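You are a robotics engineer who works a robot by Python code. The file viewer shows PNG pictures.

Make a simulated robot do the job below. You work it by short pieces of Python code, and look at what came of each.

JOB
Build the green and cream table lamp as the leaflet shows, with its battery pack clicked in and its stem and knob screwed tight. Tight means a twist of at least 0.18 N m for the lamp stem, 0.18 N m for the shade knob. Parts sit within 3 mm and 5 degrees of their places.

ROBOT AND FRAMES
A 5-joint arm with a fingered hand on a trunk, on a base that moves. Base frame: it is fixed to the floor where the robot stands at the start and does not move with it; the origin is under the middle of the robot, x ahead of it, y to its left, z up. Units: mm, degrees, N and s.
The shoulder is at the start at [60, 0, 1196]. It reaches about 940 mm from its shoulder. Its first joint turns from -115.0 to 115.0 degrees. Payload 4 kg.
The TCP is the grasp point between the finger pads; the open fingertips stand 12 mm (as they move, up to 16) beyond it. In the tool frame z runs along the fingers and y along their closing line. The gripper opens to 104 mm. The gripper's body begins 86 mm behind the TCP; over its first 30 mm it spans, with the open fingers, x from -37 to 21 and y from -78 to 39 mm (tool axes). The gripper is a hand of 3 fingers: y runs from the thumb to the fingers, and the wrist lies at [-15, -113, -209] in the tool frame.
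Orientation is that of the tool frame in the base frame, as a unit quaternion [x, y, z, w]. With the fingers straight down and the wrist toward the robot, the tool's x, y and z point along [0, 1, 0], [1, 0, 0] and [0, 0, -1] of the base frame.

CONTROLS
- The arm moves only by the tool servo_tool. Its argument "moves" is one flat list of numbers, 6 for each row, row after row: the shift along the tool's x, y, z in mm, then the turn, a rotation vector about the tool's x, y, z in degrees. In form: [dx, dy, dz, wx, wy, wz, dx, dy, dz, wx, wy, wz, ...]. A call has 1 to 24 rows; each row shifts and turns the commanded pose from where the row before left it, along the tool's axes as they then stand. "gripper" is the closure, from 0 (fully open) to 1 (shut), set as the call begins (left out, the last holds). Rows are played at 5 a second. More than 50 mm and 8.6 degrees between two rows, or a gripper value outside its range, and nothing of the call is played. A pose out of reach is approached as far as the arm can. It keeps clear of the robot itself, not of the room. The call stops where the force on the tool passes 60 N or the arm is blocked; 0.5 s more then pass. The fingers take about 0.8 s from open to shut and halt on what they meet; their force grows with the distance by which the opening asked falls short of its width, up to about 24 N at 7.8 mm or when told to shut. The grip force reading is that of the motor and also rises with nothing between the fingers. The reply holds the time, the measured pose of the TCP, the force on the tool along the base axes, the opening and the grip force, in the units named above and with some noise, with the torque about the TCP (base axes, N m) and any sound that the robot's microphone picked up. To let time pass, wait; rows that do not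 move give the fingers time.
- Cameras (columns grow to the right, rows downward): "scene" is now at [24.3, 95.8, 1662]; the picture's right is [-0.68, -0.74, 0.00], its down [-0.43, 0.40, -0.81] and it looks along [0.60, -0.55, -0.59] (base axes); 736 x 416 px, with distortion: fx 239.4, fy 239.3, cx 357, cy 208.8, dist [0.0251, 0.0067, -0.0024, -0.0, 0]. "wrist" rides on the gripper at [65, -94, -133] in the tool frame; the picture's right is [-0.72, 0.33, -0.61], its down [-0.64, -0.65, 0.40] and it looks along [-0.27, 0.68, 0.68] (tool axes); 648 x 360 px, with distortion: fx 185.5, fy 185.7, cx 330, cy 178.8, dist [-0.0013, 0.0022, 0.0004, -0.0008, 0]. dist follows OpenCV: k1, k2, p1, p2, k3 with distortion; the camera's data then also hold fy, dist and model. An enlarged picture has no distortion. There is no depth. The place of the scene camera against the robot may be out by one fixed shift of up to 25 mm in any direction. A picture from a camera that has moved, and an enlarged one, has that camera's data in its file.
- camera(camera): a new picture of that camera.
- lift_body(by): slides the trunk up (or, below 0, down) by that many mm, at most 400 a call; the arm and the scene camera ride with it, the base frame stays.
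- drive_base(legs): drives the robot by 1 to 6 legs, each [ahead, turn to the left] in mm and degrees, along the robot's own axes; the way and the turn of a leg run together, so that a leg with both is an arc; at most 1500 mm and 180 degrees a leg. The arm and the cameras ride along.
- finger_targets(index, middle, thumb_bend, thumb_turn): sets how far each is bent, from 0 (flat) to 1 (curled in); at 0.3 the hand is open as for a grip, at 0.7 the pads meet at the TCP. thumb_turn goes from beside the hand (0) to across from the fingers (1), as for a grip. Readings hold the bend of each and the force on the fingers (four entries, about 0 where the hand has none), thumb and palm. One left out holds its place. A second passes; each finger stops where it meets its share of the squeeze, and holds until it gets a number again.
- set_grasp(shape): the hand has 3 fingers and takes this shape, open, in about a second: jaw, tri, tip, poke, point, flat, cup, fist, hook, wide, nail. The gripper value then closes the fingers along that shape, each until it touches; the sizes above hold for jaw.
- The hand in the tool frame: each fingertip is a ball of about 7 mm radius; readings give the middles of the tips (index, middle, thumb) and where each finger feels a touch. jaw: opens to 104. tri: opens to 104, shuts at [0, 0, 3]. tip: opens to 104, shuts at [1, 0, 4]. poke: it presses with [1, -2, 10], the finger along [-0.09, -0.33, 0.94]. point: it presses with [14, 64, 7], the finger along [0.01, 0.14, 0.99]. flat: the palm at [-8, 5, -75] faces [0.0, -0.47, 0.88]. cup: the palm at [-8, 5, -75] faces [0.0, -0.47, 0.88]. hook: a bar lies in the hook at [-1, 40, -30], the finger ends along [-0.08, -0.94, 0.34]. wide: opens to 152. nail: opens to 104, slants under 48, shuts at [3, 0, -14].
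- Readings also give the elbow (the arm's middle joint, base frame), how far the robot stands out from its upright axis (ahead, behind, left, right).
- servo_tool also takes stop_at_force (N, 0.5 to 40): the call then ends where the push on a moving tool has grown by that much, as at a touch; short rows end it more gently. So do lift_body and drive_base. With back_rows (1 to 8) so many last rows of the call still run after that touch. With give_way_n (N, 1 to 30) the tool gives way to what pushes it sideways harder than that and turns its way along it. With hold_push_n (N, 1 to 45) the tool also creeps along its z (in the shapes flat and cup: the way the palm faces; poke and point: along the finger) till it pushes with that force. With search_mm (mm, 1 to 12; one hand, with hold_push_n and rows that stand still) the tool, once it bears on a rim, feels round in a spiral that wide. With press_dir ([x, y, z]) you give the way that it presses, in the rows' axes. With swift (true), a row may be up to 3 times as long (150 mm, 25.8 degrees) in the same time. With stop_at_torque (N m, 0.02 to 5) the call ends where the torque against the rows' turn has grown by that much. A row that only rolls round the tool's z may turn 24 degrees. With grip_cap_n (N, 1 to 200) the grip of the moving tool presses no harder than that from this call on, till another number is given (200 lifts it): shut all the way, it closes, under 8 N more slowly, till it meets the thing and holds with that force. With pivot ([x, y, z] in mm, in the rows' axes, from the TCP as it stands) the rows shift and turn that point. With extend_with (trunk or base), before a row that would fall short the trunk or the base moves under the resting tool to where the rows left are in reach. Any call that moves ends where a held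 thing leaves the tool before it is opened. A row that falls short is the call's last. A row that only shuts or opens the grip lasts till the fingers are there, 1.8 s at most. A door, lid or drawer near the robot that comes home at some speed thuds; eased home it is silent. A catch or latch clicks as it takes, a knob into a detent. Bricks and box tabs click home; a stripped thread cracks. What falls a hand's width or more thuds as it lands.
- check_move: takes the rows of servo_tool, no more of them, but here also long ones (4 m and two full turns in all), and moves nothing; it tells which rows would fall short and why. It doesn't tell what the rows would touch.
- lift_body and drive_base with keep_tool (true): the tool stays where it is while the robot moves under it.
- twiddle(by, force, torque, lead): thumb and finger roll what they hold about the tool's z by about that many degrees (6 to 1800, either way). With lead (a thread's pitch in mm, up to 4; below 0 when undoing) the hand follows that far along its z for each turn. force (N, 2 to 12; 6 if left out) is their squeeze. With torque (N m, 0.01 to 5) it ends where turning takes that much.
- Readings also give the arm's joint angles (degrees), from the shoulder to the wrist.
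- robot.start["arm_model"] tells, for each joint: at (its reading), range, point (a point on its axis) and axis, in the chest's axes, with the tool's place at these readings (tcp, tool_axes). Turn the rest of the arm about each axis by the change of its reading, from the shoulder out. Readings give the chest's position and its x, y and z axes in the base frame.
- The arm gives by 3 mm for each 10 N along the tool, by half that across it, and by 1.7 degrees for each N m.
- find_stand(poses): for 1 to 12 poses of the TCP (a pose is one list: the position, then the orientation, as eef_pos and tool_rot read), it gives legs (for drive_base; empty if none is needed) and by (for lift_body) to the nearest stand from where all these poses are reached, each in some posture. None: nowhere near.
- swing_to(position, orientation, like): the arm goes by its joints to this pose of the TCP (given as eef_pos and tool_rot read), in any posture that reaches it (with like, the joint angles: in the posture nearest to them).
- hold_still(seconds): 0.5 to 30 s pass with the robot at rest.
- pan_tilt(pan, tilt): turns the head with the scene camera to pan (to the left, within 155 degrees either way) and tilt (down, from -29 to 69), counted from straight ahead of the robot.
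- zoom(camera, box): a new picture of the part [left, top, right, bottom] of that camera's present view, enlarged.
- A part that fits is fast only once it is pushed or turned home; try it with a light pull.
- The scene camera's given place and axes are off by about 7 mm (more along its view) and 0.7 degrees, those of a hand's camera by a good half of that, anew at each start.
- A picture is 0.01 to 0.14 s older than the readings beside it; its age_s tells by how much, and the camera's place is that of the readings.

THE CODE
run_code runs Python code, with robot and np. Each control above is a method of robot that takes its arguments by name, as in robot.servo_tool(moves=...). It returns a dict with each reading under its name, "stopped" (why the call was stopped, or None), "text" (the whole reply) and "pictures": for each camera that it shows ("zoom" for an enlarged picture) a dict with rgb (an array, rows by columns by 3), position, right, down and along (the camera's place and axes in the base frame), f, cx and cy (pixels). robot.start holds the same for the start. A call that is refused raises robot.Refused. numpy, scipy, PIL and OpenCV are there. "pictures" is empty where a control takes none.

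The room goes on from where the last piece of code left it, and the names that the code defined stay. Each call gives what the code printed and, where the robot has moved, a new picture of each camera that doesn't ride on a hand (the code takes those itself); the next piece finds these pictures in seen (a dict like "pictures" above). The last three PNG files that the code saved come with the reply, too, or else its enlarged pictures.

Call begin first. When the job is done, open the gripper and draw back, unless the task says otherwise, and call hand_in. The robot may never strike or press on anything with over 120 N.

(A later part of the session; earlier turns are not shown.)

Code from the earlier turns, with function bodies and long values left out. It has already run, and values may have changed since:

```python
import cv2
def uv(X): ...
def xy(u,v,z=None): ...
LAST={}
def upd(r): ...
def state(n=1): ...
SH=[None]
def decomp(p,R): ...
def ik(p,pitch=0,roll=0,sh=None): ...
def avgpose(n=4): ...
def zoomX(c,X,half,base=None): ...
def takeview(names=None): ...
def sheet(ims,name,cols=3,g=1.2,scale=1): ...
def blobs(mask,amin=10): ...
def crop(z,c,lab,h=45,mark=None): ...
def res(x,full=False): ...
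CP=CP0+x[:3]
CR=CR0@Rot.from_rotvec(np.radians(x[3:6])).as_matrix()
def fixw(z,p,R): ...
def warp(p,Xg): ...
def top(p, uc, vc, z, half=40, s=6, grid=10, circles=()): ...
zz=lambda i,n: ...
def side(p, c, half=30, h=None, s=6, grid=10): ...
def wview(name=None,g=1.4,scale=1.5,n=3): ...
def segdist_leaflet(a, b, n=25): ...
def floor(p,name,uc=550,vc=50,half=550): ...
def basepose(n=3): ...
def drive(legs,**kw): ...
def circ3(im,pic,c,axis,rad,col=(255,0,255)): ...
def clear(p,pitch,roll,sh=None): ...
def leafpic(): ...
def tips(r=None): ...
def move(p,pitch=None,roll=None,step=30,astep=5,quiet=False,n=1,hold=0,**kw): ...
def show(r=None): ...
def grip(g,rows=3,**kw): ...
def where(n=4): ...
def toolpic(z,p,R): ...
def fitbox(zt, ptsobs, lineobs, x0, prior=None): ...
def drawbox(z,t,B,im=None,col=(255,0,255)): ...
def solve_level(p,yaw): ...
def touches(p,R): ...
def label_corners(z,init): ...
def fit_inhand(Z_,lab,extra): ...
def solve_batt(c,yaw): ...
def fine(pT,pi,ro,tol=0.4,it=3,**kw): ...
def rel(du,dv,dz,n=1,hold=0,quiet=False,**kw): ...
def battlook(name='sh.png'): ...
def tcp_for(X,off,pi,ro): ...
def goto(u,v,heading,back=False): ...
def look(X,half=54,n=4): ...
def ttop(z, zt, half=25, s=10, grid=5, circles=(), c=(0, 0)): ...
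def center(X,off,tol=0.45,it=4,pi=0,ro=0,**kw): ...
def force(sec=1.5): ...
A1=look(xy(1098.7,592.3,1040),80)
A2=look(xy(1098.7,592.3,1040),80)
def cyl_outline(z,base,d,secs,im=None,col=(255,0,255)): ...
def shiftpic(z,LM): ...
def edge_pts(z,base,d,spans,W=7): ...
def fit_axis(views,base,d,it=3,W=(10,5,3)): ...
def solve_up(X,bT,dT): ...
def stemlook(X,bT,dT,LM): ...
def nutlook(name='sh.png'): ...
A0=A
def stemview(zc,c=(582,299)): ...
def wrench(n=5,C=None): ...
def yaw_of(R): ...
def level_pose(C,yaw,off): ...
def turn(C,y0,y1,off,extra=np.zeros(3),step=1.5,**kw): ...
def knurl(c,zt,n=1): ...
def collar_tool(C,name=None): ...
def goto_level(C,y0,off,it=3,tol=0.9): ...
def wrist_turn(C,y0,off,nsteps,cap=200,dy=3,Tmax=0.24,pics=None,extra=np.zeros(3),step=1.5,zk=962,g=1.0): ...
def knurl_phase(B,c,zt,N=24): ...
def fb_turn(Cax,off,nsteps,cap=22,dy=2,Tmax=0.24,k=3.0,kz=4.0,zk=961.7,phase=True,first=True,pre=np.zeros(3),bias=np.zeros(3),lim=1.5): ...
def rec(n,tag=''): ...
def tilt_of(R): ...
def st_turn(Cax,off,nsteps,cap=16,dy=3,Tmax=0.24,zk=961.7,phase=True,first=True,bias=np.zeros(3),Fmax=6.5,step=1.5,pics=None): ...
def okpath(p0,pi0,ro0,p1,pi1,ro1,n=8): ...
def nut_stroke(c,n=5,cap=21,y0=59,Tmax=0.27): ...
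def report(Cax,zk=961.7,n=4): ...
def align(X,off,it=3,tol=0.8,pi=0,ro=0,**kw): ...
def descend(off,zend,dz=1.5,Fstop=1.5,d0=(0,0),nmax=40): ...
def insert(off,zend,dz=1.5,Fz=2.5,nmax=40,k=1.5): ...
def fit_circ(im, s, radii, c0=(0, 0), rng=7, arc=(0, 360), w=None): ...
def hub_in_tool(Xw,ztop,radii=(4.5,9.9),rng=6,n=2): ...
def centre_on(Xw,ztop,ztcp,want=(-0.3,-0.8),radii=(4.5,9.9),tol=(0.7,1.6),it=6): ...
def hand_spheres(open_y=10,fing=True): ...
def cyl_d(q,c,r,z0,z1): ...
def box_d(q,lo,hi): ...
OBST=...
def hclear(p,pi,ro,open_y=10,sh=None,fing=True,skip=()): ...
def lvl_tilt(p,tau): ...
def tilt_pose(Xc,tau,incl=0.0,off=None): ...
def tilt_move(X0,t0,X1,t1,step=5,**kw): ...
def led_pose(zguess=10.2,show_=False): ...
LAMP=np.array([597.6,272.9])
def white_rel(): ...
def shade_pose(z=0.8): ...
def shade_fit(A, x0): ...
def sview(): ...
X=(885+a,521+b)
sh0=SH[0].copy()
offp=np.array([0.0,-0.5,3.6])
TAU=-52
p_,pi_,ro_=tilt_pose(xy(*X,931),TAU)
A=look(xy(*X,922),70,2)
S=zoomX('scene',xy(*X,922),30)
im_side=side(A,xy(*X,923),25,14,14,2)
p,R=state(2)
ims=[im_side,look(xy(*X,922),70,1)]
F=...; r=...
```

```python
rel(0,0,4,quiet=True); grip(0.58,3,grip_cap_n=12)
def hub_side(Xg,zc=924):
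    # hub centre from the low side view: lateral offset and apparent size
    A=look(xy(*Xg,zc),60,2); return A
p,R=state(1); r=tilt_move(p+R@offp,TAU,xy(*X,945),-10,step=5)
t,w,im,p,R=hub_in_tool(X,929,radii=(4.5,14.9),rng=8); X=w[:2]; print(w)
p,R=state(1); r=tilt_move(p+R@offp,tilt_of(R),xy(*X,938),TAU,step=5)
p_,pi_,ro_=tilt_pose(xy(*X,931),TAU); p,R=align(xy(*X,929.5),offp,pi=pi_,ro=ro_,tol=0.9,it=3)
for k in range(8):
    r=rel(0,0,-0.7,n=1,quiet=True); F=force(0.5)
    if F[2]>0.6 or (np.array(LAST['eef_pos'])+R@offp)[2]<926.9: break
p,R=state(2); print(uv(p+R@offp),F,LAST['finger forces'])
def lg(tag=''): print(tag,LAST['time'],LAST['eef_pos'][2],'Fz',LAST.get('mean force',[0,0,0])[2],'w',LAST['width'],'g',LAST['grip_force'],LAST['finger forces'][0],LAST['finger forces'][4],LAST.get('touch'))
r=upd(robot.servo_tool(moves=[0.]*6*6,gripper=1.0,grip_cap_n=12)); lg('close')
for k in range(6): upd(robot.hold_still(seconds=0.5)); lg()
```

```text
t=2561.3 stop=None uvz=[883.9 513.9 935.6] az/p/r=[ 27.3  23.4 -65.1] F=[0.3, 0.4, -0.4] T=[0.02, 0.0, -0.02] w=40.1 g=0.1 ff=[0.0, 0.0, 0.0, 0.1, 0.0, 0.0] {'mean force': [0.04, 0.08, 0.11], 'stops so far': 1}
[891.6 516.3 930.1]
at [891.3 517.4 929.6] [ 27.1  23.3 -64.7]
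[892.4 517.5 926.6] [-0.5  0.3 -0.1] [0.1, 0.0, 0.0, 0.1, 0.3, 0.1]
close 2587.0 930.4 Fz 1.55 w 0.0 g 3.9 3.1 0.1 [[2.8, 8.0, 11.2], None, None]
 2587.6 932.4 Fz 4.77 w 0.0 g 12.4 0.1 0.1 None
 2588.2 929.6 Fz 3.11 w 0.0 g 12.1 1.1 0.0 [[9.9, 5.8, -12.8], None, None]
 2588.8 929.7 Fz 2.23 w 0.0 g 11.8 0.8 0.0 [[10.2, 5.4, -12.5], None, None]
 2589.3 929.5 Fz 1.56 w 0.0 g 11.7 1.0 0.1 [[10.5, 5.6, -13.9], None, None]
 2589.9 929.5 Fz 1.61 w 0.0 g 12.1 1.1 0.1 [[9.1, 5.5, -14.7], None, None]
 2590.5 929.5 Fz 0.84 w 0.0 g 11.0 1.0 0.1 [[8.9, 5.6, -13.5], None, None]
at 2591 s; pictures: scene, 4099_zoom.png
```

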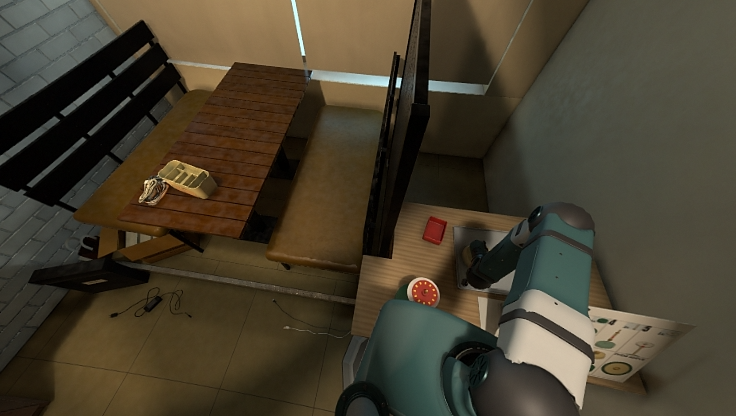

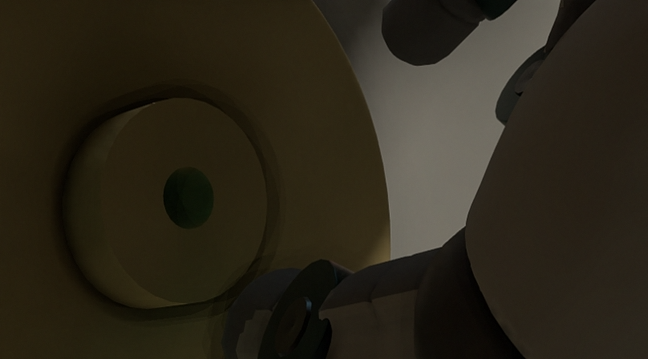

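```python
grip(0.55,3,grip_cap_n=8); rel(0,0,22,n=3,quiet=True)
p,R=state(1); r=tilt_move(p+R@offp,TAU,xy(885,515,960),0,step=5)
def find_shade(Xg,rng=22):
    A=look(xy(*Xg,925),110,3); im=top(A,*Xg,929,45,5,0).astype(np.float32); im=np.clip(im*(140/np.median(im[...,0])),0,255).astype(np.uint8)
    g=cv2.GaussianBlur(im.astype(np.float32).sum(2),(0,0),10); n=g.shape[0]; yy,xx=np.mgrid[:n,:n]
    k=cv2.GaussianBlur(im.astype(np.float32).sum(2),(0,0),30)-g; k[np.hypot(xx-n/2,yy-n/2)>rng*5]=-1e9
    j,i=np.unravel_index(k.argmax(),k.shape); c0=((i-n/2)/5,-(j-n/2)/5)
    a,b=fit_circ(im,5,(4.5,15),c0=c0,rng=3); Xn=(Xg[0]+a,Xg[1]+b)
    return Xn,top(A,*Xn,929,30,6,5,circles=[(*Xn,4.5),(*Xn,15)]),A
X,im,A=find_shade((880,512)); print(X)
sheet([A,im],'sh.png',cols=2,g=1.9,scale=1.1)
```

```text
t=2594.1 stop=None uvz=[888.8 514.  929.3] az/p/r=[ 26.8  23.4 -64.8] F=[-0.1, 0.1, 0.0] T=[-0.02, 0.02, -0.01] w=47.4 g=0.1 ff=[0.0, 0.0, 0.0, 0.1, 0.0, 0.0] {'mean force': [0.19, -0.18, 0.74], 'stops so far': 1}
(np.float64(862.35), np.float64(501.35))
at 2600 s; pictures: scene, sh.png
```

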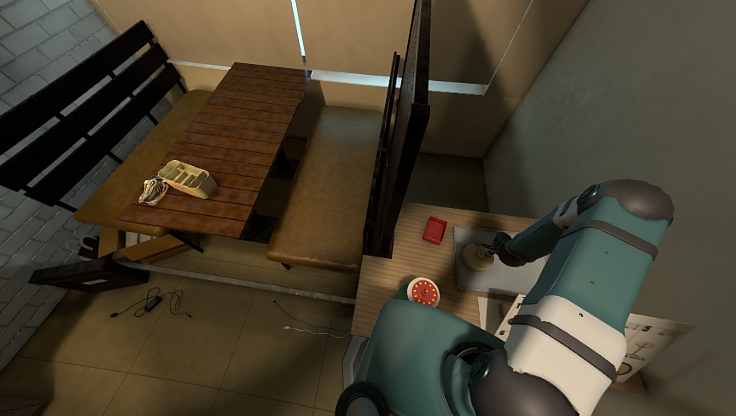

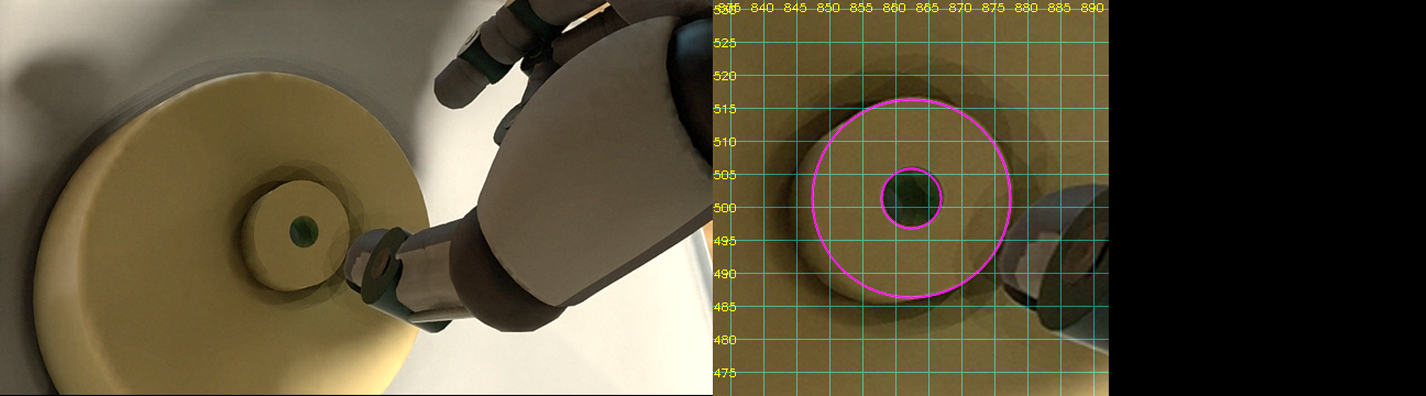

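```python
PI=1.5; offv=np.array([0.8,-0.8,3.6])
grip(0.6,2)
r=move(tcp_for(xy(*X,938),offv,PI,0),PI,0,step=6,stop_at_force=3)
X,im,A=find_shade(X,8); print(X)
p,R=align(xy(*X,928.5),offv,pi=PI,tol=0.9,it=3)
for k in range(8):
    r=rel(0,0,-0.7,n=1,quiet=True); F=force(0.5)
    if F[2]>0.6 or LAST['finger forces'][0]>0.4 or LAST['finger forces'][4]>0.4: break
X2,im,A=find_shade(X,6); p,R=A['pR']; print(X2,R.T@(xy(*X2,929)-p),F,LAST['finger forces'])
r=upd(robot.servo_tool(moves=[0.]*6*6,gripper=1.0,grip_cap_n=14)); lg('close')
for k in range(6): upd(robot.hold_still(seconds=0.5)); lg()
sheet([im,ttop(look(p,60,1),1.5,22,8)],'sh.png',cols=2,g=1.9)
```

```text
t=2601.0 stop=None uvz=[884.8 514.8 964.3] az/p/r=[22.8 -0.1 -0.1] F=[0.2, -0.2, -0.7] T=[0.01, 0.02, 0.02] w=41.5 g=0.0 ff=[0.0, 0.1, 0.0, 0.0, 0.0, 0.0] {'mean force': [0.04, -0.09, 0.37], 'stops so far': 1}
t=2603.3 stop=None uvz=[862.9 502.1 940. ] az/p/r=[24.3  1.2  0.1] F=[0.9, 0.1, -1.1] T=[-0.03, 0.0, 0.02] w=42.0 g=0.2 ff=[0.0, 0.0, 0.0, 0.1, 0.1, 0.1] {'stops so far': 1}
(np.float64(861.35), np.float64(503.0))
t=2612.0 stop=stopped in row 1: the force on the tool changed by as much as was asked; the commanded pose now lies on the row's line, as far along as the tool got uvz=[861.9 502.3 931.6] az/p/r=[24.3  2.1 -0.2] F=[0.1, 0.3, 0.2] T=[-0.03, 0.01, -0.02] w=42.0 g=0.1 ff=[0.0, 0.0, 0.1, 0.0, 0.5, 0.1] {'touch': [None, None, [3.7, -33.1, 11.3]], 'stops so far': 1, 'stopped in row 1': "the force on the tool changed by as much as was asked; the commanded pose now lies on the row's line, as far along as the tool got"}
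at [860.8 502.1 928. ] [24.3  2.  -0.3]
(np.float64(862.6), np.float64(501.95)) [-0.9 -0.3  2.5] [-0.2 -0.5  2.8] [0.0, 0.1, 0.0, 0.1, 3.3, 0.0]
close 2619.6 931.5 Fz 3.09 w 22.1 g 14.2 11.7 14.7 [[-0.3, 12.6, 3.9], None, [0.6, -16.5, 4.8]]
 2620.1 931.1 Fz 1.92 w 22.6 g 8.6 12.2 13.6 [[-1.4, 13.0, 4.6], None, [-0.6, -15.9, 4.8]]
 2620.6 931.4 Fz 2.19 w 21.3 g 12.8 7.9 9.2 [[-1.7, 12.2, 3.9], None, [-0.4, -17.2, 4.6]]
 2621.1 931.4 Fz 2.2 w 21.7 g 14.2 11.9 13.8 [[-1.3, 12.3, 3.7], None, [1.1, -15.1, 4.4]]
 2621.6 931.4 Fz 2.63 w 21.6 g 13.8 11.9 13.7 [[-1.8, 12.7, 4.4], None, [0.0, -15.5, 4.8]]
 2622.1 931.4 Fz 1.99 w 21.6 g 13.7 11.8 13.8 [[-1.1, 12.4, 3.7], None, [0.3, -15.6, 4.8]]
 2622.6 931.4 Fz 2.37 w 21.6 g 13.9 11.9 13.8 [[-0.4, 13.1, 4.1], None, [0.4, -16.8, 5.4]]
at 2623 s; pictures: scene, sh.png
```

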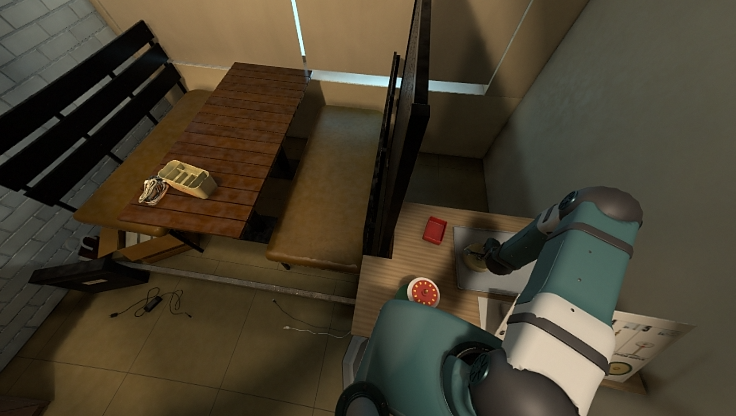

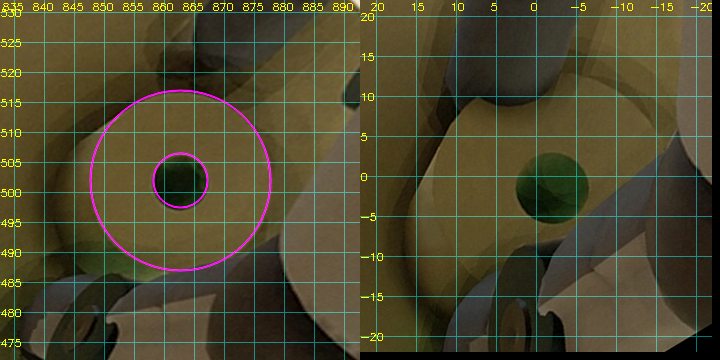

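```python
for k in range(10):
    r=rel(0,0,1.0,n=1,quiet=True); lg('mv'); upd(robot.hold_still(seconds=0.5)); lg()
    if LAST['width']<16: break
H=look(np.array(LAST['eef_pos']),80,1); sheet([H,ttop(H,1.5,22,8)],'sh.png',cols=2,g=1.9)
```

```text
mv 2624.3 931.5 Fz 0 w 20.6 g 6.0 6.2 6.5 [[-2.3, 13.4, 3.9], None, [-0.9, -14.4, 4.1]]
 2624.8 931.3 Fz 0.23 w 22.5 g 6.2 5.3 5.4 [[-1.5, 11.5, 4.4], None, [0.2, -15.3, 4.0]]
mv 2625.6 932.0 Fz 0 w 22.7 g 6.0 4.4 4.5 [[-2.4, 11.6, 4.2], None, [-1.0, -13.8, 3.0]]
 2626.1 932.0 Fz -0.82 w 22.6 g 6.1 3.8 3.8 [[-1.7, 12.2, 3.6], None, [-1.7, -14.1, 3.5]]
mv 2627.3 934.0 Fz 0 w 19.7 g 8.7 0.1 0.2 None
 2627.8 934.1 Fz 0.28 w 13.2 g 6.4 0.3 0.7 [[0.1, 0.8, 4.3], None, [-2.9, -5.2, 4.3]]
at 2628 s; pictures: scene, sh.png
```

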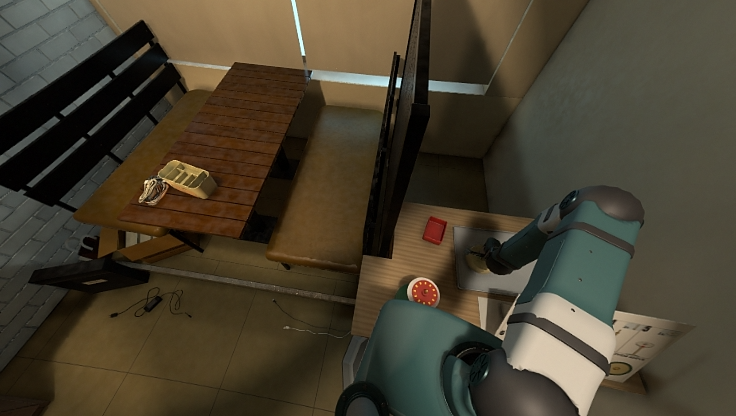

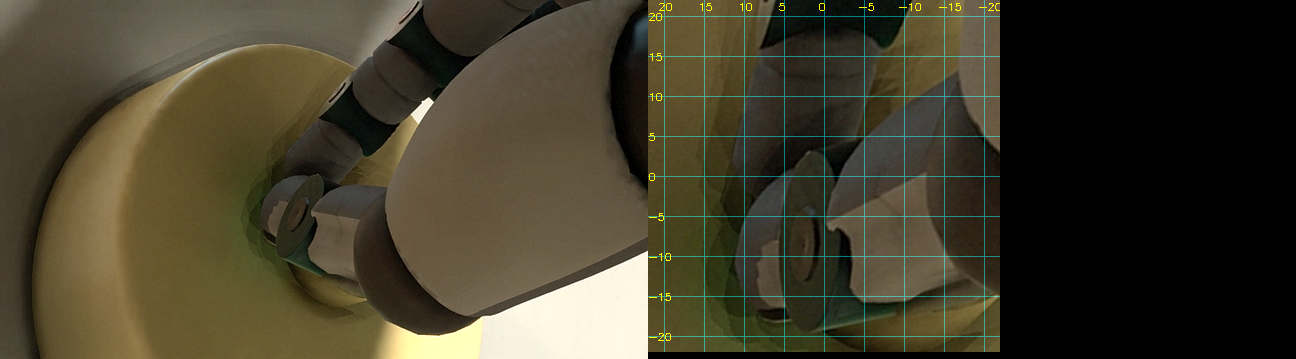

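```python
grip(0.55,3,grip_cap_n=8); rel(0,0,30,n=4,quiet=True)
r=upd(robot.set_grasp(shape='tri')); ims=[]
for g_ in (0.3,0.55,0.72,0.8,0.9):
    grip(g_,3); f=[]
    print(g_,LAST['width'],LAST['bend'],LAST['fingertips'])
    if g_ in (0.72,): H=look(np.array(LAST['eef_pos']),70,1); ims+=[H,ttop(H,3.6,30,6)]
r=upd(robot.set_grasp(shape='jaw')); grip(0.72,3); H=look(np.array(LAST['eef_pos']),70,1); ims+=[ttop(H,3.6,30,6)]; print(LAST['fingertips'])
r=upd(robot.set_grasp(shape='tip')); grip(0.72,3); H=look(np.array(LAST['eef_pos']),70,1); ims+=[ttop(H,3.6,30,6)]; print(LAST['fingertips'])
grip(0.55,3)
X,im,A=find_shade((872,495)); print(X); ims.append(im)
sheet(ims,'sh.png',cols=3,g=1.9)
```

```text
t=2629.9 stop=None uvz=[860.8 503.5 933.9] az/p/r=[24.5  2.  -0.2] F=[0.6, -0.1, -0.2] T=[-0.04, 0.02, -0.03] w=45.6 g=0.1 ff=[0.0, 0.0, 0.0, 0.1, 0.0, 0.0] {'mean force': [0.03, 0.02, 0.31], 'stops so far': 1}
t=2634.4 stop=None uvz=[862.2 503.  965. ] az/p/r=[24.3  2.  -0.2] F=[0.2, -0.2, -0.4] T=[0.02, 0.01, 0.02] w=75.5 g=0.1 ff=[0.0, 0.0, 0.0, 0.0, 0.0, 0.1] {'mean force': [0.18, 0.02, -0.22], 'stops so far': 1}
0.3 75.5 [0.42, 0.42, 0.41, 0.99] [[7.0, 43.1, 3.7], [-8.3, 42.2, 3.9], [0.1, -43.9, 3.3]]
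t=2635.8 stop=None uvz=[862.2 503.  965. ] az/p/r=[24.3  2.  -0.2] F=[0.5, -0.6, 0.8] T=[-0.03, 0.06, 0.02] w=46.5 g=0.1 ff=[0.0, 0.1, 0.0, 0.1, 0.0, 0.0] {'mean force': [0.07, 0.04, 0.0], 'stops so far': 1}
0.55 46.5 [0.53, 0.52, 0.53, 1.0] [[8.0, 29.8, 3.9], [-9.2, 30.1, 4.3], [-0.1, -31.4, 3.5]]
t=2637.4 stop=None uvz=[862.2 503.  965. ] az/p/r=[24.3  2.  -0.2] F=[0.3, -0.4, 0.5] T=[0.01, -0.02, -0.01] w=27.0 g=0.0 ff=[0.1, 0.1, 0.0, 0.1, 0.0, 0.0] {'mean force': [-0.04, -0.14, -0.12], 'stops so far': 1}
0.72 27.0 [0.59, 0.59, 0.6, 1.0] [[8.1, 20.9, 3.7], [-8.8, 21.7, 4.7], [-0.2, -21.7, 3.2]]
t=2639.5 stop=None uvz=[862.2 503.  965. ] az/p/r=[24.3  2.  -0.2] F=[0.1, -0.3, 0.3] T=[-0.01, 0.0, 0.0] w=19.4 g=0.1 ff=[0.0, 0.0, 0.0, 0.0, 0.0, 0.0] {'mean force': [-0.13, 0.04, 0.04], 'stops so far': 1}
0.8 19.4 [0.62, 0.62, 0.63, 1.0] [[9.5, 16.8, 3.7], [-8.9, 17.4, 4.2], [0.2, -18.5, 3.2]]
t=2640.5 stop=None uvz=[862.2 503.  965. ] az/p/r=[24.3  2.  -0.2] F=[0.0, -0.1, 0.7] T=[0.0, 0.02, 0.04] w=10.7 g=0.2 ff=[0.1, 0.0, 0.0, 0.0, 0.0, 0.0] {'mean force': [0.35, -0.11, 0.24], 'stops so far': 1}
0.9 10.7 [0.66, 0.66, 0.66, 1.0] [[7.8, 12.2, 4.5], [-8.7, 13.2, 5.3], [0.4, -13.4, 2.2]]
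t=2643.6 stop=None uvz=[862.2 503.  965. ] az/p/r=[24.3  2.  -0.2] F=[-0.4, -0.3, -1.4] T=[-0.02, -0.01, -0.01] w=30.5 g=0.0 ff=[0.0, 0.1, 0.0, 0.0, 0.0, 0.0] {'mean force': [-0.17, -0.14, -0.24], 'stops so far': 1}
[[5.7, 20.7, 3.8], [-11.2, 22.1, 3.4], [0.4, -22.1, 3.0]]
t=2647.4 stop=None uvz=[862.1 503.1 965. ] az/p/r=[24.4  2.  -0.2] F=[-0.2, 0.9, 0.3] T=[0.02, 0.0, 0.0] w=26.4 g=0.1 ff=[0.1, 0.0, 0.1, 0.0, 0.1, 0.0] {'mean force': [0.12, -0.01, 0.16], 'stops so far': 1}
[[-0.8, 22.3, 4.8], [-9.4, -4.0, -47.2], [-0.6, -21.9, 3.3]]
t=2649.1 stop=None uvz=[862.1 503.1 965. ] az/p/r=[24.4  2.  -0.2] F=[-0.3, 0.3, -0.1] T=[0.0, 0.0, 0.03] w=44.7 g=0.1 ff=[0.0, 0.0, 0.1, 0.0, 0.1, 0.1] {'mean force': [0.16, 0.01, 0.02], 'stops so far': 1}
(np.float64(876.35), np.float64(496.8))
at 2651 s; pictures: scene, sh.png
```

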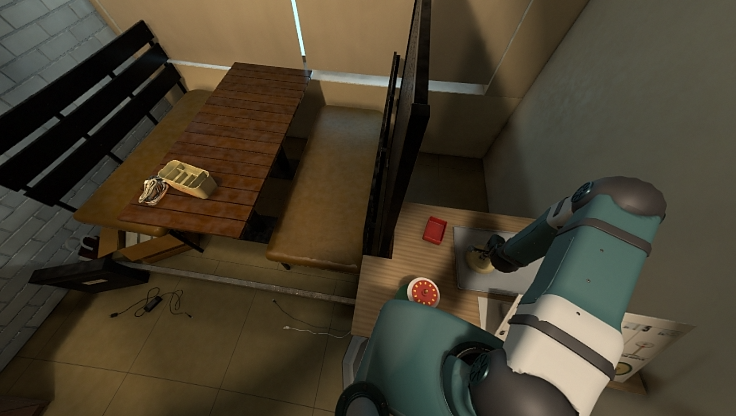

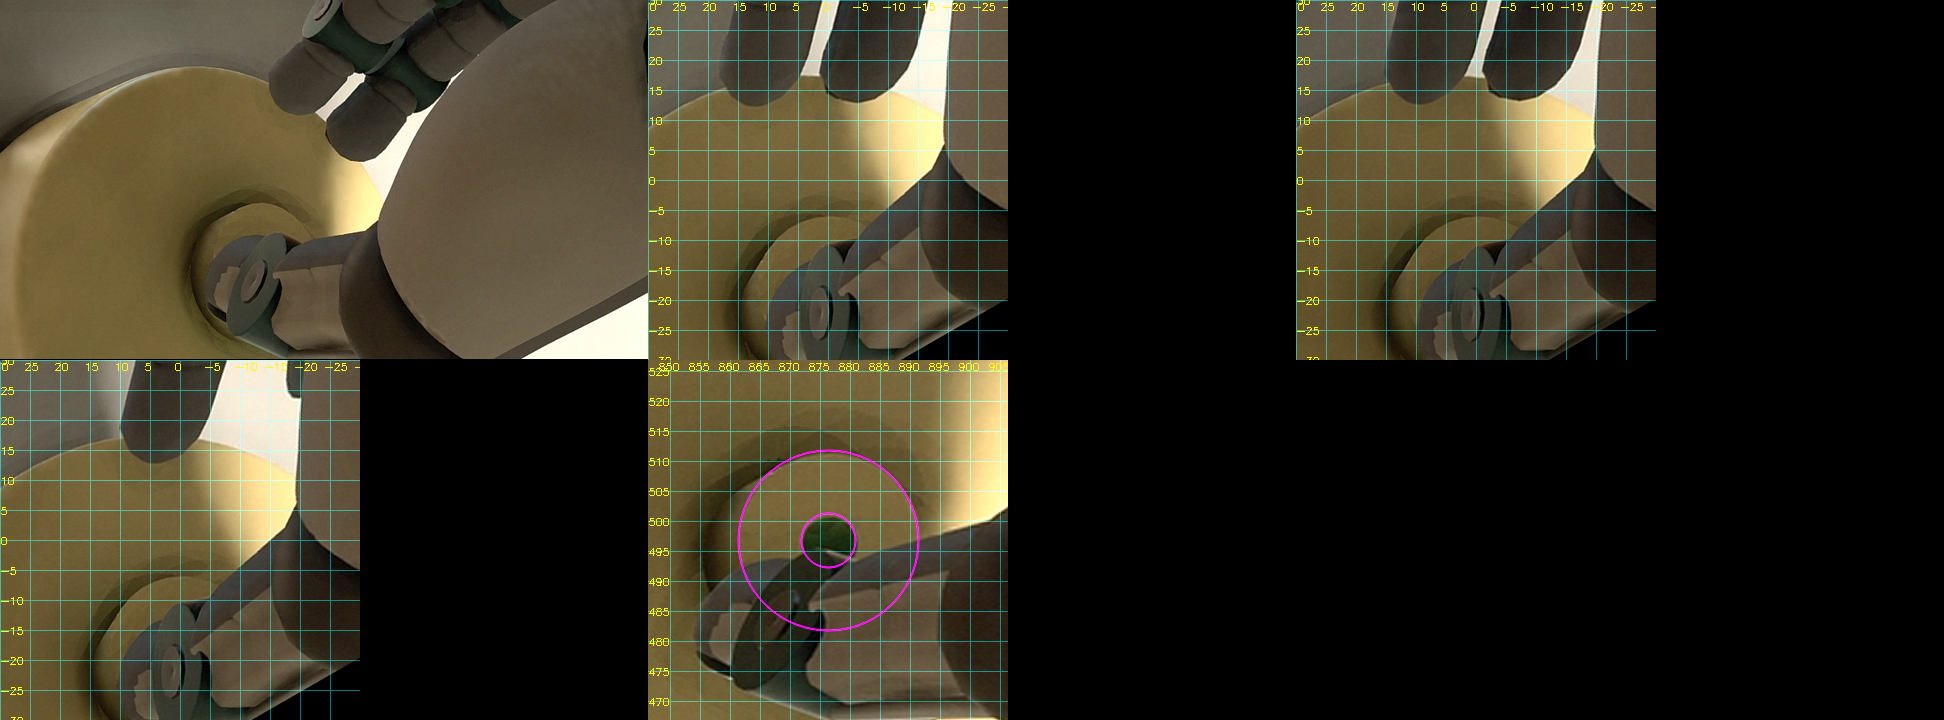

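```python
import inspect
state()
```

```text
at 2651 s; pictures: scene
```

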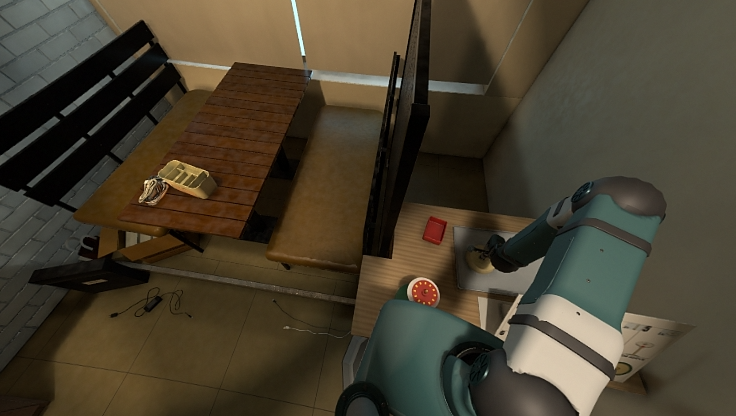

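```python
X,im,A=find_shade(X); print(X)
sheet([im,A['rgb']],'a.png') if 'name' in inspect.signature(sheet).parameters or len(inspect.signature(sheet).parameters)>1 else sheet([im,A['rgb']])
```

```text
(np.float64(876.5500000000001), np.float64(495.8))
at 2653 s; pictures: scene, a.png
```

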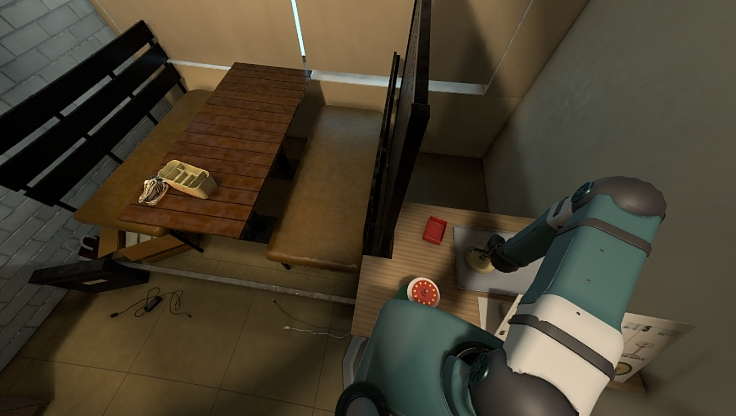

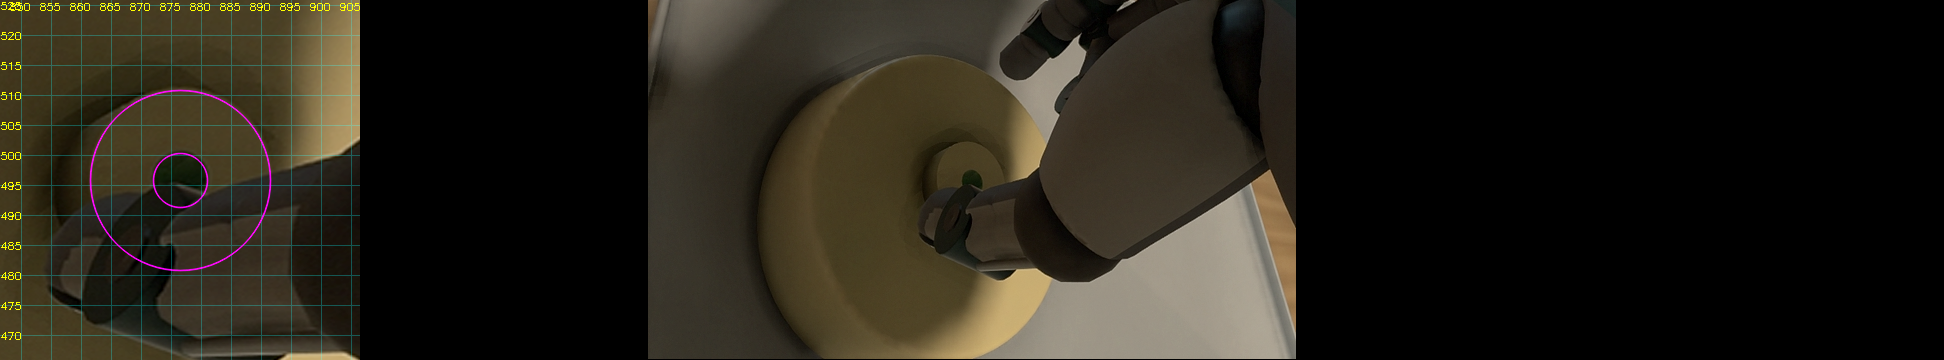

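```python
r=upd(robot.set_grasp(shape='tri')); show(r)
grip(0.55,rows=4,grip_cap_n=8); print(LAST['fingertips'],LAST['width'])
Xs=np.array(X)
r=move(xy(Xs[0],Xs[1],945),1,0,step=8,stop_at_force=3)
t,w,im,p,R=hub_in_tool(Xs,929,radii=(4.5,15)); print(t,w,uv(p),decomp(p,R)); print(tips())
sheet([im],'a.png',1)
```

```text
t=2653.6 stop=None uvz=[862.1 503.1 965. ] az/p/r=[24.4  2.  -0.2] F=[-0.6, 0.0, 0.1] T=[0.03, 0.0, 0.03] w=93.5 g=0.1 ff=[0.0, 0.1, 0.0, 0.0, 0.0, 0.1] {'stops so far': 1}
t=2655.6 stop=None uvz=[862.2 503.  965. ] az/p/r=[24.3  2.  -0.2] F=[1.1, 0.4, 0.6] T=[0.01, 0.01, 0.01] w=46.9 g=0.0 ff=[0.1, 0.0, 0.0, 0.0, 0.0, 0.0] {'mean force': [0.08, -0.21, 0.12], 'stops so far': 1}
[[9.8, 31.8, 4.4], [-8.6, 30.4, 4.1], [-0.2, -30.9, 2.9]] 46.9
t=2657.7 stop=None uvz=[876.8 496.  943.9] az/p/r=[22.5  0.8  0.1] F=[0.6, 0.2, -0.5] T=[0.0, -0.01, 0.0] w=47.2 g=0.1 ff=[0.0, 0.0, 0.0, 0.0, 0.1, 0.0] {'stops so far': 1}
[ 0.4 -0.4 14.8] [876.5 496.1 929. ] [876.9 496.1 943.8] (np.float64(22.480705488147603), np.float64(0.8258924270019747), np.float64(0.11718628775371752))
[[885.  528.4 939.9]
 [900.  517.7 940.1]
 [861.1 469.6 940.5]]
at 2659 s; pictures: scene, a.png
```

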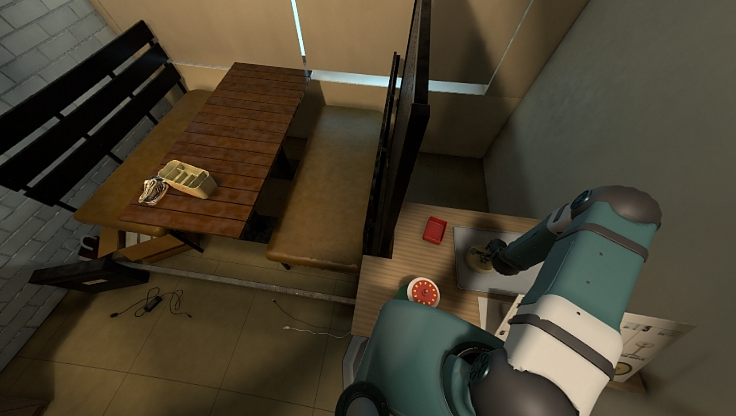

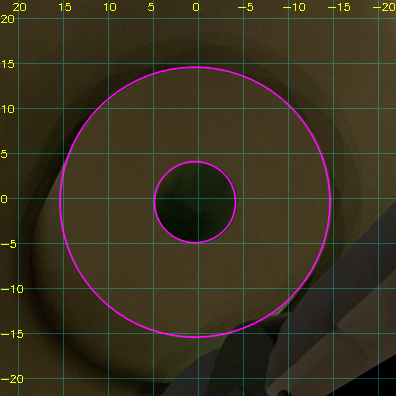

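```python
grip(0.62,rows=3,grip_cap_n=8); print(LAST['fingertips'],LAST['width'])
p,R=state(2)
d=R@np.array([0.4-2.0,-0.4+0.3,0]); 
r=move(np.array([p[0]+d[0],p[1]+d[1],934.0]),1,0,step=3,stop_at_force=2.5)
t,w,im,p,R=hub_in_tool(Xs,929,radii=(4.5,15)); print(t,w,uv(p),np.round(decomp(p,R),1)); print(tips())
q,F=descend(np.zeros(3),929,dz=0.8,Fstop=1.0)
print(tips(),LAST.get('touch'))
t,w,im2,p,R=hub_in_tool(Xs,929,radii=(4.5,15)); print(t,w,uv(p),np.round(decomp(p,R),1))
A=look(xy(*Xs,925),70,2)
sheet([im,im2,A['rgb']],'a.png',3)
```

```text
t=2660.1 stop=None uvz=[876.9 496.1 943.8] az/p/r=[22.5  0.8  0.1] F=[0.1, -0.4, -0.3] T=[0.0, 0.0, 0.02] w=40.5 g=0.1 ff=[0.1, 0.0, 0.0, 0.0, 0.0, 0.0] {'mean force': [-0.04, -0.4, 0.11], 'stops so far': 1}
[[9.3, 26.5, 4.0], [-9.1, 27.1, 2.8], [-0.5, -27.9, 2.8]] 40.5
t=2662.7 stop=None uvz=[876.9 495.2 934.4] az/p/r=[22.4  0.8  0.1] F=[0.2, 0.6, 0.0] T=[0.01, 0.0, 0.01] w=40.6 g=0.1 ff=[0.0, 0.1, 0.1, 0.0, 0.0, 0.1] {'stops so far': 1}
[1.6 0.5 5.4] [875.8 496.5 929. ] [876.8 495.2 934.4] [22.4  0.8  0.1]
[[882.6 522.7 930.8]
 [898.7 513.7 932. ]
 [862.8 471.1 931.2]]
[876.4 495.4 933.7] [0.1 0.1 0.2] [0.1, 0.1, 0.0, 0.0, 0.1, 0.0] None 
[876.4 495.4 933.7] [-0.   0.2 -0.2] [0.1, 0.0, 0.0, 0.0, 0.0, 0.0] None 
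[878.2 495.1 930.9] [ 0.4 -0.2  0.2] [0.0, 0.0, 0.1, 0.1, 0.0, 0.1] None 
[878.1 495.1 930.9] [-0.1  0.2  0.2] [0.0, 0.0, 0.0, 0.0, 0.0, 0.1] None 
[878.5 495.1 932.1] [ 0.1 -0.2  1.2] [0.0, 0.1, 0.0, 0.0, 1.0, 0.0] None 
[[884.4 522.6 928.4]
 [900.4 513.6 929.7]
 [864.5 471.  928.9]] [None, None, [4.3, -30.6, 11.6]]
[ 1.9 -0.2  3.1] [876.8 496.2 929. ] [878.5 495.4 932.2] [22.3  0.8 -0. ]
at 2673 s; pictures: scene, a.png
```

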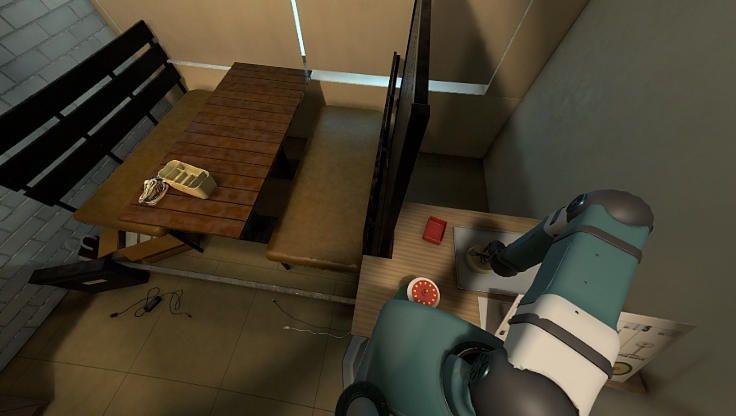

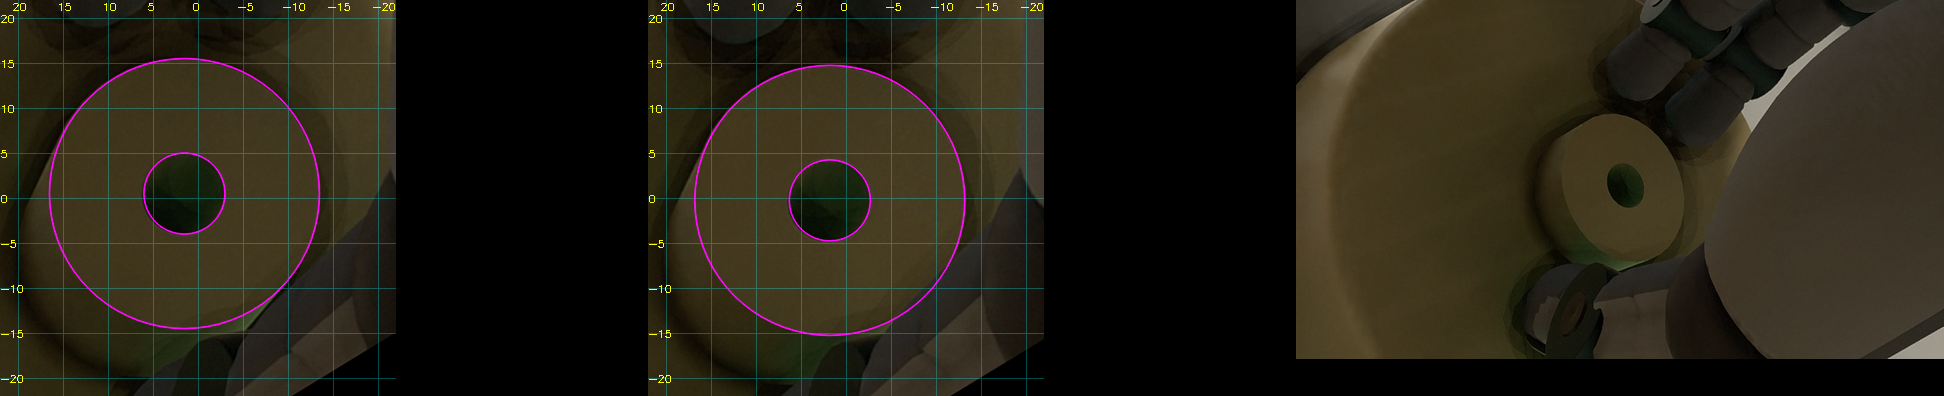

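```python
r=upd(robot.servo_tool(moves=[0.]*6*10,gripper=1.0,grip_cap_n=6,hold_push_n=1.5)); show(r); lg(); print(LAST['fingertips'],LAST['finger forces'])
r=upd(robot.hold_still(seconds=1)); lg(); print(LAST['fingertips'],LAST['finger forces']); print(tips())
t,w,im2,p,R=hub_in_tool(Xs,929,radii=(4.5,15)); print(t,w,uv(p),np.round(decomp(p,R),1))
A=look(xy(*Xs,925),70,2)
sheet([im2,A['rgb']],'a.png',2,g=1.6)
```

```text
t=2675.6 stop=None uvz=[878.3 494.4 932.4] az/p/r=[22.2  0.8 -0.1] F=[0.4, -0.2, -0.3] T=[0.02, -0.02, 0.01] w=21.8 g=6.1 ff=[2.4, 2.5, 0.1, 0.1, 5.0, 0.0] {'mean force': [0.16, -0.34, 1.49], 'touch': [[6.8, 11.7, 4.6], [-8.1, 11.0, 3.6], [0.5, -15.6, 2.8]], 'stops so far': 1}
 2675.6 932.4 Fz 1.49 w 21.8 g 6.1 2.4 5.0 [[6.8, 11.7, 4.6], [-8.1, 11.0, 3.6], [0.5, -15.6, 2.8]]
[[8.2, 16.4, 4.4], [-9.0, 15.8, 3.4], [0.2, -22.7, 3.0]] [2.4, 2.5, 0.1, 0.1, 5.0, 0.0]
 2676.6 932.4 Fz 0.59 w 21.7 g 5.4 2.6 5.3 [[7.1, 11.3, 4.0], [-6.9, 11.0, 4.0], [-0.2, -16.9, 3.6]]
[[8.2, 16.4, 4.4], [-9.0, 15.8, 3.4], [0.2, -22.7, 3.0]] [2.6, 2.5, 0.0, 0.1, 5.3, 0.0]
[[879.7 512.9 928.2]
 [894.1 503.5 929.2]
 [866.3 475.3 929.1]]
[2.  0.2 3.4] [876.6 495.8 929. ] [878.2 494.6 932.4] [22.2  0.8 -0.1]
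at 2679 s; pictures: scene, a.png
```

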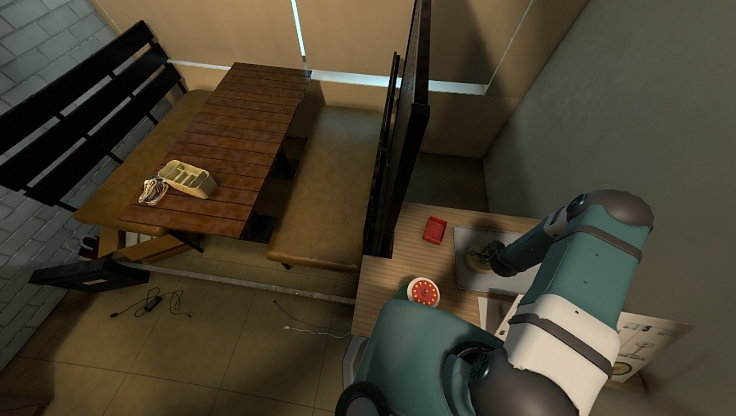

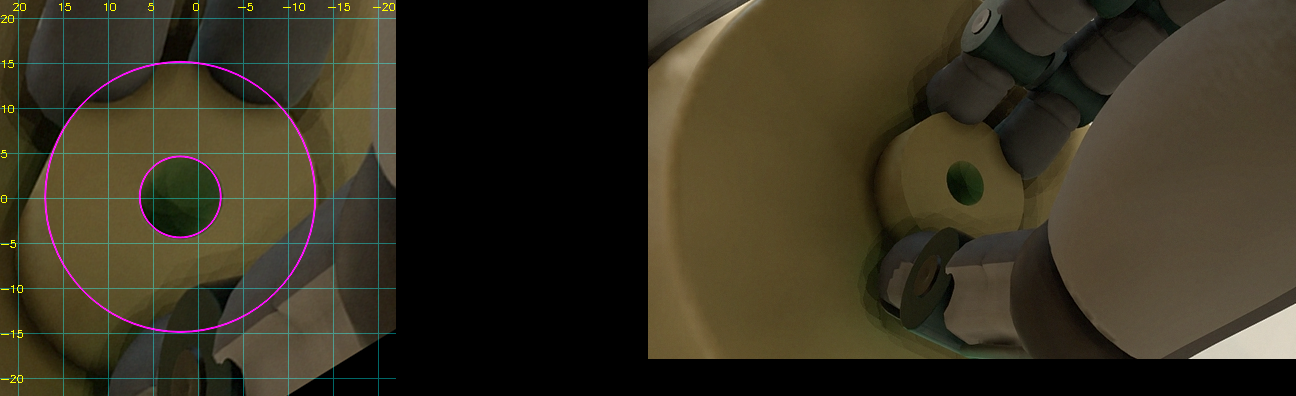

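```python
r=upd(robot.servo_tool(moves=[0.]*6*4,gripper=1.0,grip_cap_n=8)); lg(); print(LAST['fingertips'],LAST['finger forces'])
for k in range(4):
    r=rel(0,0,2,n=2,quiet=True); F=force(0.5); lg(str(r['stopped'])); print('  ',F,LAST['fingertips'],LAST['finger forces'])
    if r['stopped']: break
A=look(xy(*Xs,925),110,2)
sheet([A['rgb']],'a.png',1,g=1.6)
```

```text
2679.5 931.3 Fz 0.09 w 22.2 g 7.9 4.4 8.9 [[7.1, 12.1, 3.8], [-7.1, 11.2, 3.1], [0.0, -16.8, 3.8]]
[[8.2, 16.4, 4.4], [-8.0, 15.8, 3.6], [0.4, -21.1, 3.1]] [4.4, 3.9, 0.0, 0.0, 8.9, 0.0]
None 2681.2 933.1 Fz -1.09 w 22.2 g 8.3 4.4 8.2 [[7.0, 11.2, 4.4], [-6.5, 12.5, 2.6], [0.4, -16.0, 3.0]]
   [ 0.2  0.3 -1.1] [[8.2, 16.4, 4.4], [-8.0, 15.8, 3.6], [0.4, -21.1, 3.1]] [4.4, 4.0, 0.0, 0.0, 8.2, 0.0]
None 2683.2 935.1 Fz -0.8 w 21.2 g 7.7 4.4 7.7 [[6.5, 11.9, 3.2], [-6.9, 11.3, 3.1], [0.7, -15.9, 3.1]]
   [ 0.1  0.3 -0.8] [[8.2, 16.4, 4.4], [-8.8, 15.9, 3.0], [1.2, -21.0, 3.1]] [4.4, 3.4, 0.1, 0.1, 7.7, 0.1]
None 2684.8 936.5 Fz -0.72 w 21.2 g 8.1 4.5 7.8 [[7.4, 11.5, 4.4], [-6.9, 10.4, 3.7], [0.8, -16.4, 3.1]]
   [-0.3  0.  -0.7] [[8.2, 16.4, 4.4], [-8.8, 15.9, 3.0], [1.2, -21.0, 3.1]] [4.5, 3.4, 0.0, 0.1, 7.8, 0.0]
None 2686.4 938.7 Fz -0.93 w 21.3 g 7.7 4.1 7.8 [[7.5, 13.0, 3.7], [-7.6, 11.8, 3.9], [-0.1, -16.1, 2.7]]
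   [ 0.1 -0.  -0.9] [[8.2, 16.4, 4.4], [-8.8, 15.5, 4.4], [0.4, -20.8, 3.7]] [4.1, 3.4, 0.0, 0.0, 7.8, 0.0]
at 2687 s; pictures: scene, a.png
```

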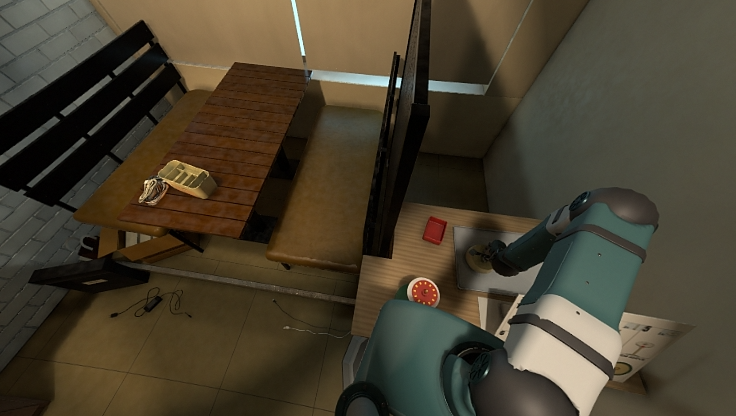

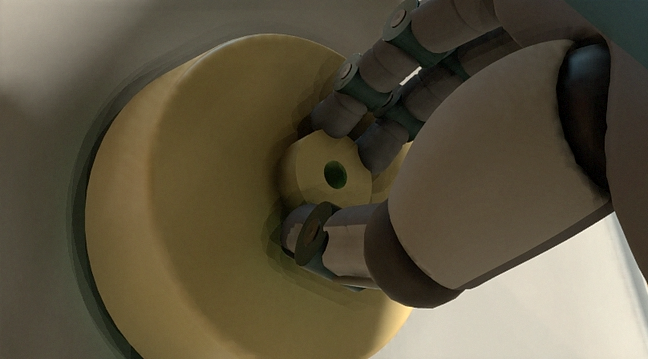

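```python
def toolpic(half=100):
    p,R=state(1); z=zoomX('wrist',p+R@np.array([0,0,10.]),half); return fixw(z,p,R)
def hubfit(A,z=3.0):
    im=ttop(A,z,22,9,grid=100); im=np.clip(im.astype(np.float32)*1.8,0,255).astype(np.uint8)
    a,b=fit_circ(im,9,(4.5,),c0=(-2,0),rng=4); return (-a,b)
box=None
A0=toolpic(); print('hub',hubfit(A0))
r=upd(robot.hold_still(seconds=15)); lg(); print(LAST['fingertips'],LAST['finger forces'])
A1=toolpic(); print('hub',hubfit(A1))
# shake
for d in [(12,0,4),(-24,0,0),(24,0,0),(-12,12,0),(0,-24,0),(0,12,0),(0,0,8),(0,0,-8),(0,0,8),(0,0,-10)]:
    r=rel(*d,n=1,quiet=True)
    if r['stopped']: show(r); break
r=upd(robot.hold_still(seconds=2)); lg(); print(LAST['fingertips'],LAST['finger forces'])
A2=toolpic(); print('hub',hubfit(A2))
sheet([A0,A1,A2],'a.png',3,g=1.6)
```

```text
Traceback (most recent call last):
  File "code207", line 7, in <module>
    A0=toolpic(); print('hub',hubfit(A0))
                              ~~~~~~^^^^
  File "code207", line 4, in hubfit
    im=ttop(A,z,22,9,grid=100); im=np.clip(im.astype(np.float32)*1.8,0,255).astype(np.uint8)
  File "code59", line 9, in ttop
    q=toolpic(z,None,None); n=int(2*half*s); a=(np.arange(n)-n/2)/s; XX,YY=np.meshgrid(c[0]-a,c[1]-a)
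TypeError: toolpic() takes from 0 to 1 positional arguments but 3 were given
at 2688 s; pictures: scene, 4322_zoom.png
```

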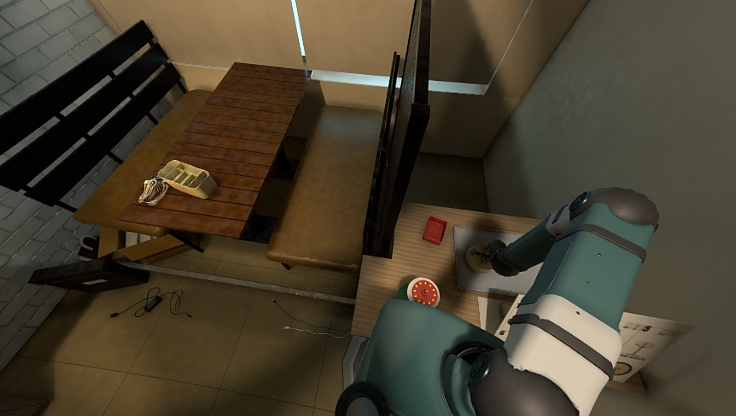

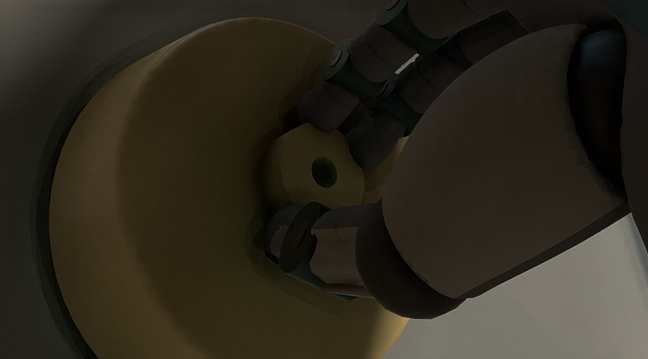

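```python
import linecache
handpic=toolpic
def toolpic(z,p,R):
    q=dict(z); M=CR; q['position']=CP.copy(); q['right'],q['down'],q['along']=M[:,0],M[:,1],M[:,2]; return q
print('hub',hubfit(A0))
r=upd(robot.hold_still(seconds=15)); lg(); print(LAST['fingertips'],LAST['finger forces'])
A1=handpic(); print('hub',hubfit(A1))
for d in [(12,0,4),(-24,0,0),(24,0,0),(-12,12,0),(0,-24,0),(0,12,0),(0,0,8),(0,0,-8),(0,0,8),(0,0,-10)]:
    r=rel(*d,n=1,quiet=True)
    if r['stopped']: show(r); break
r=upd(robot.hold_still(seconds=2)); lg(); print(LAST['fingertips'],LAST['finger forces'])
A2=handpic(); print('hub',hubfit(A2))
sheet([A0,A1,A2],'a.png',3,g=1.6)
```

```text
hub (np.float64(2.25), np.float64(0.0))
 2702.9 938.7 Fz -0.92 w 20.1 g 8.3 3.9 8.6 [[6.7, 11.2, 3.8], [-6.9, 12.0, 4.3], [-1.4, -16.4, 2.6]]
[[8.2, 16.4, 4.4], [-8.8, 15.5, 4.4], [-0.2, -20.9, 3.1]] [3.9, 4.9, 0.0, 0.0, 8.6, 0.0]
hub (np.float64(2.0), np.float64(-0.25))
 2716.3 940.7 Fz -0.86 w 20.3 g 7.7 4.0 8.3 [[6.1, 12.0, 4.5], [-7.5, 11.9, 4.4], [0.4, -14.9, 3.2]]
[[8.2, 16.4, 4.4], [-8.1, 16.4, 3.3], [-0.5, -22.3, 2.6]] [4.0, 4.8, 0.0, 0.0, 8.3, 0.0]
hub (np.float64(2.5), np.float64(0.25))
at 2717 s; pictures: scene, a.png
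```

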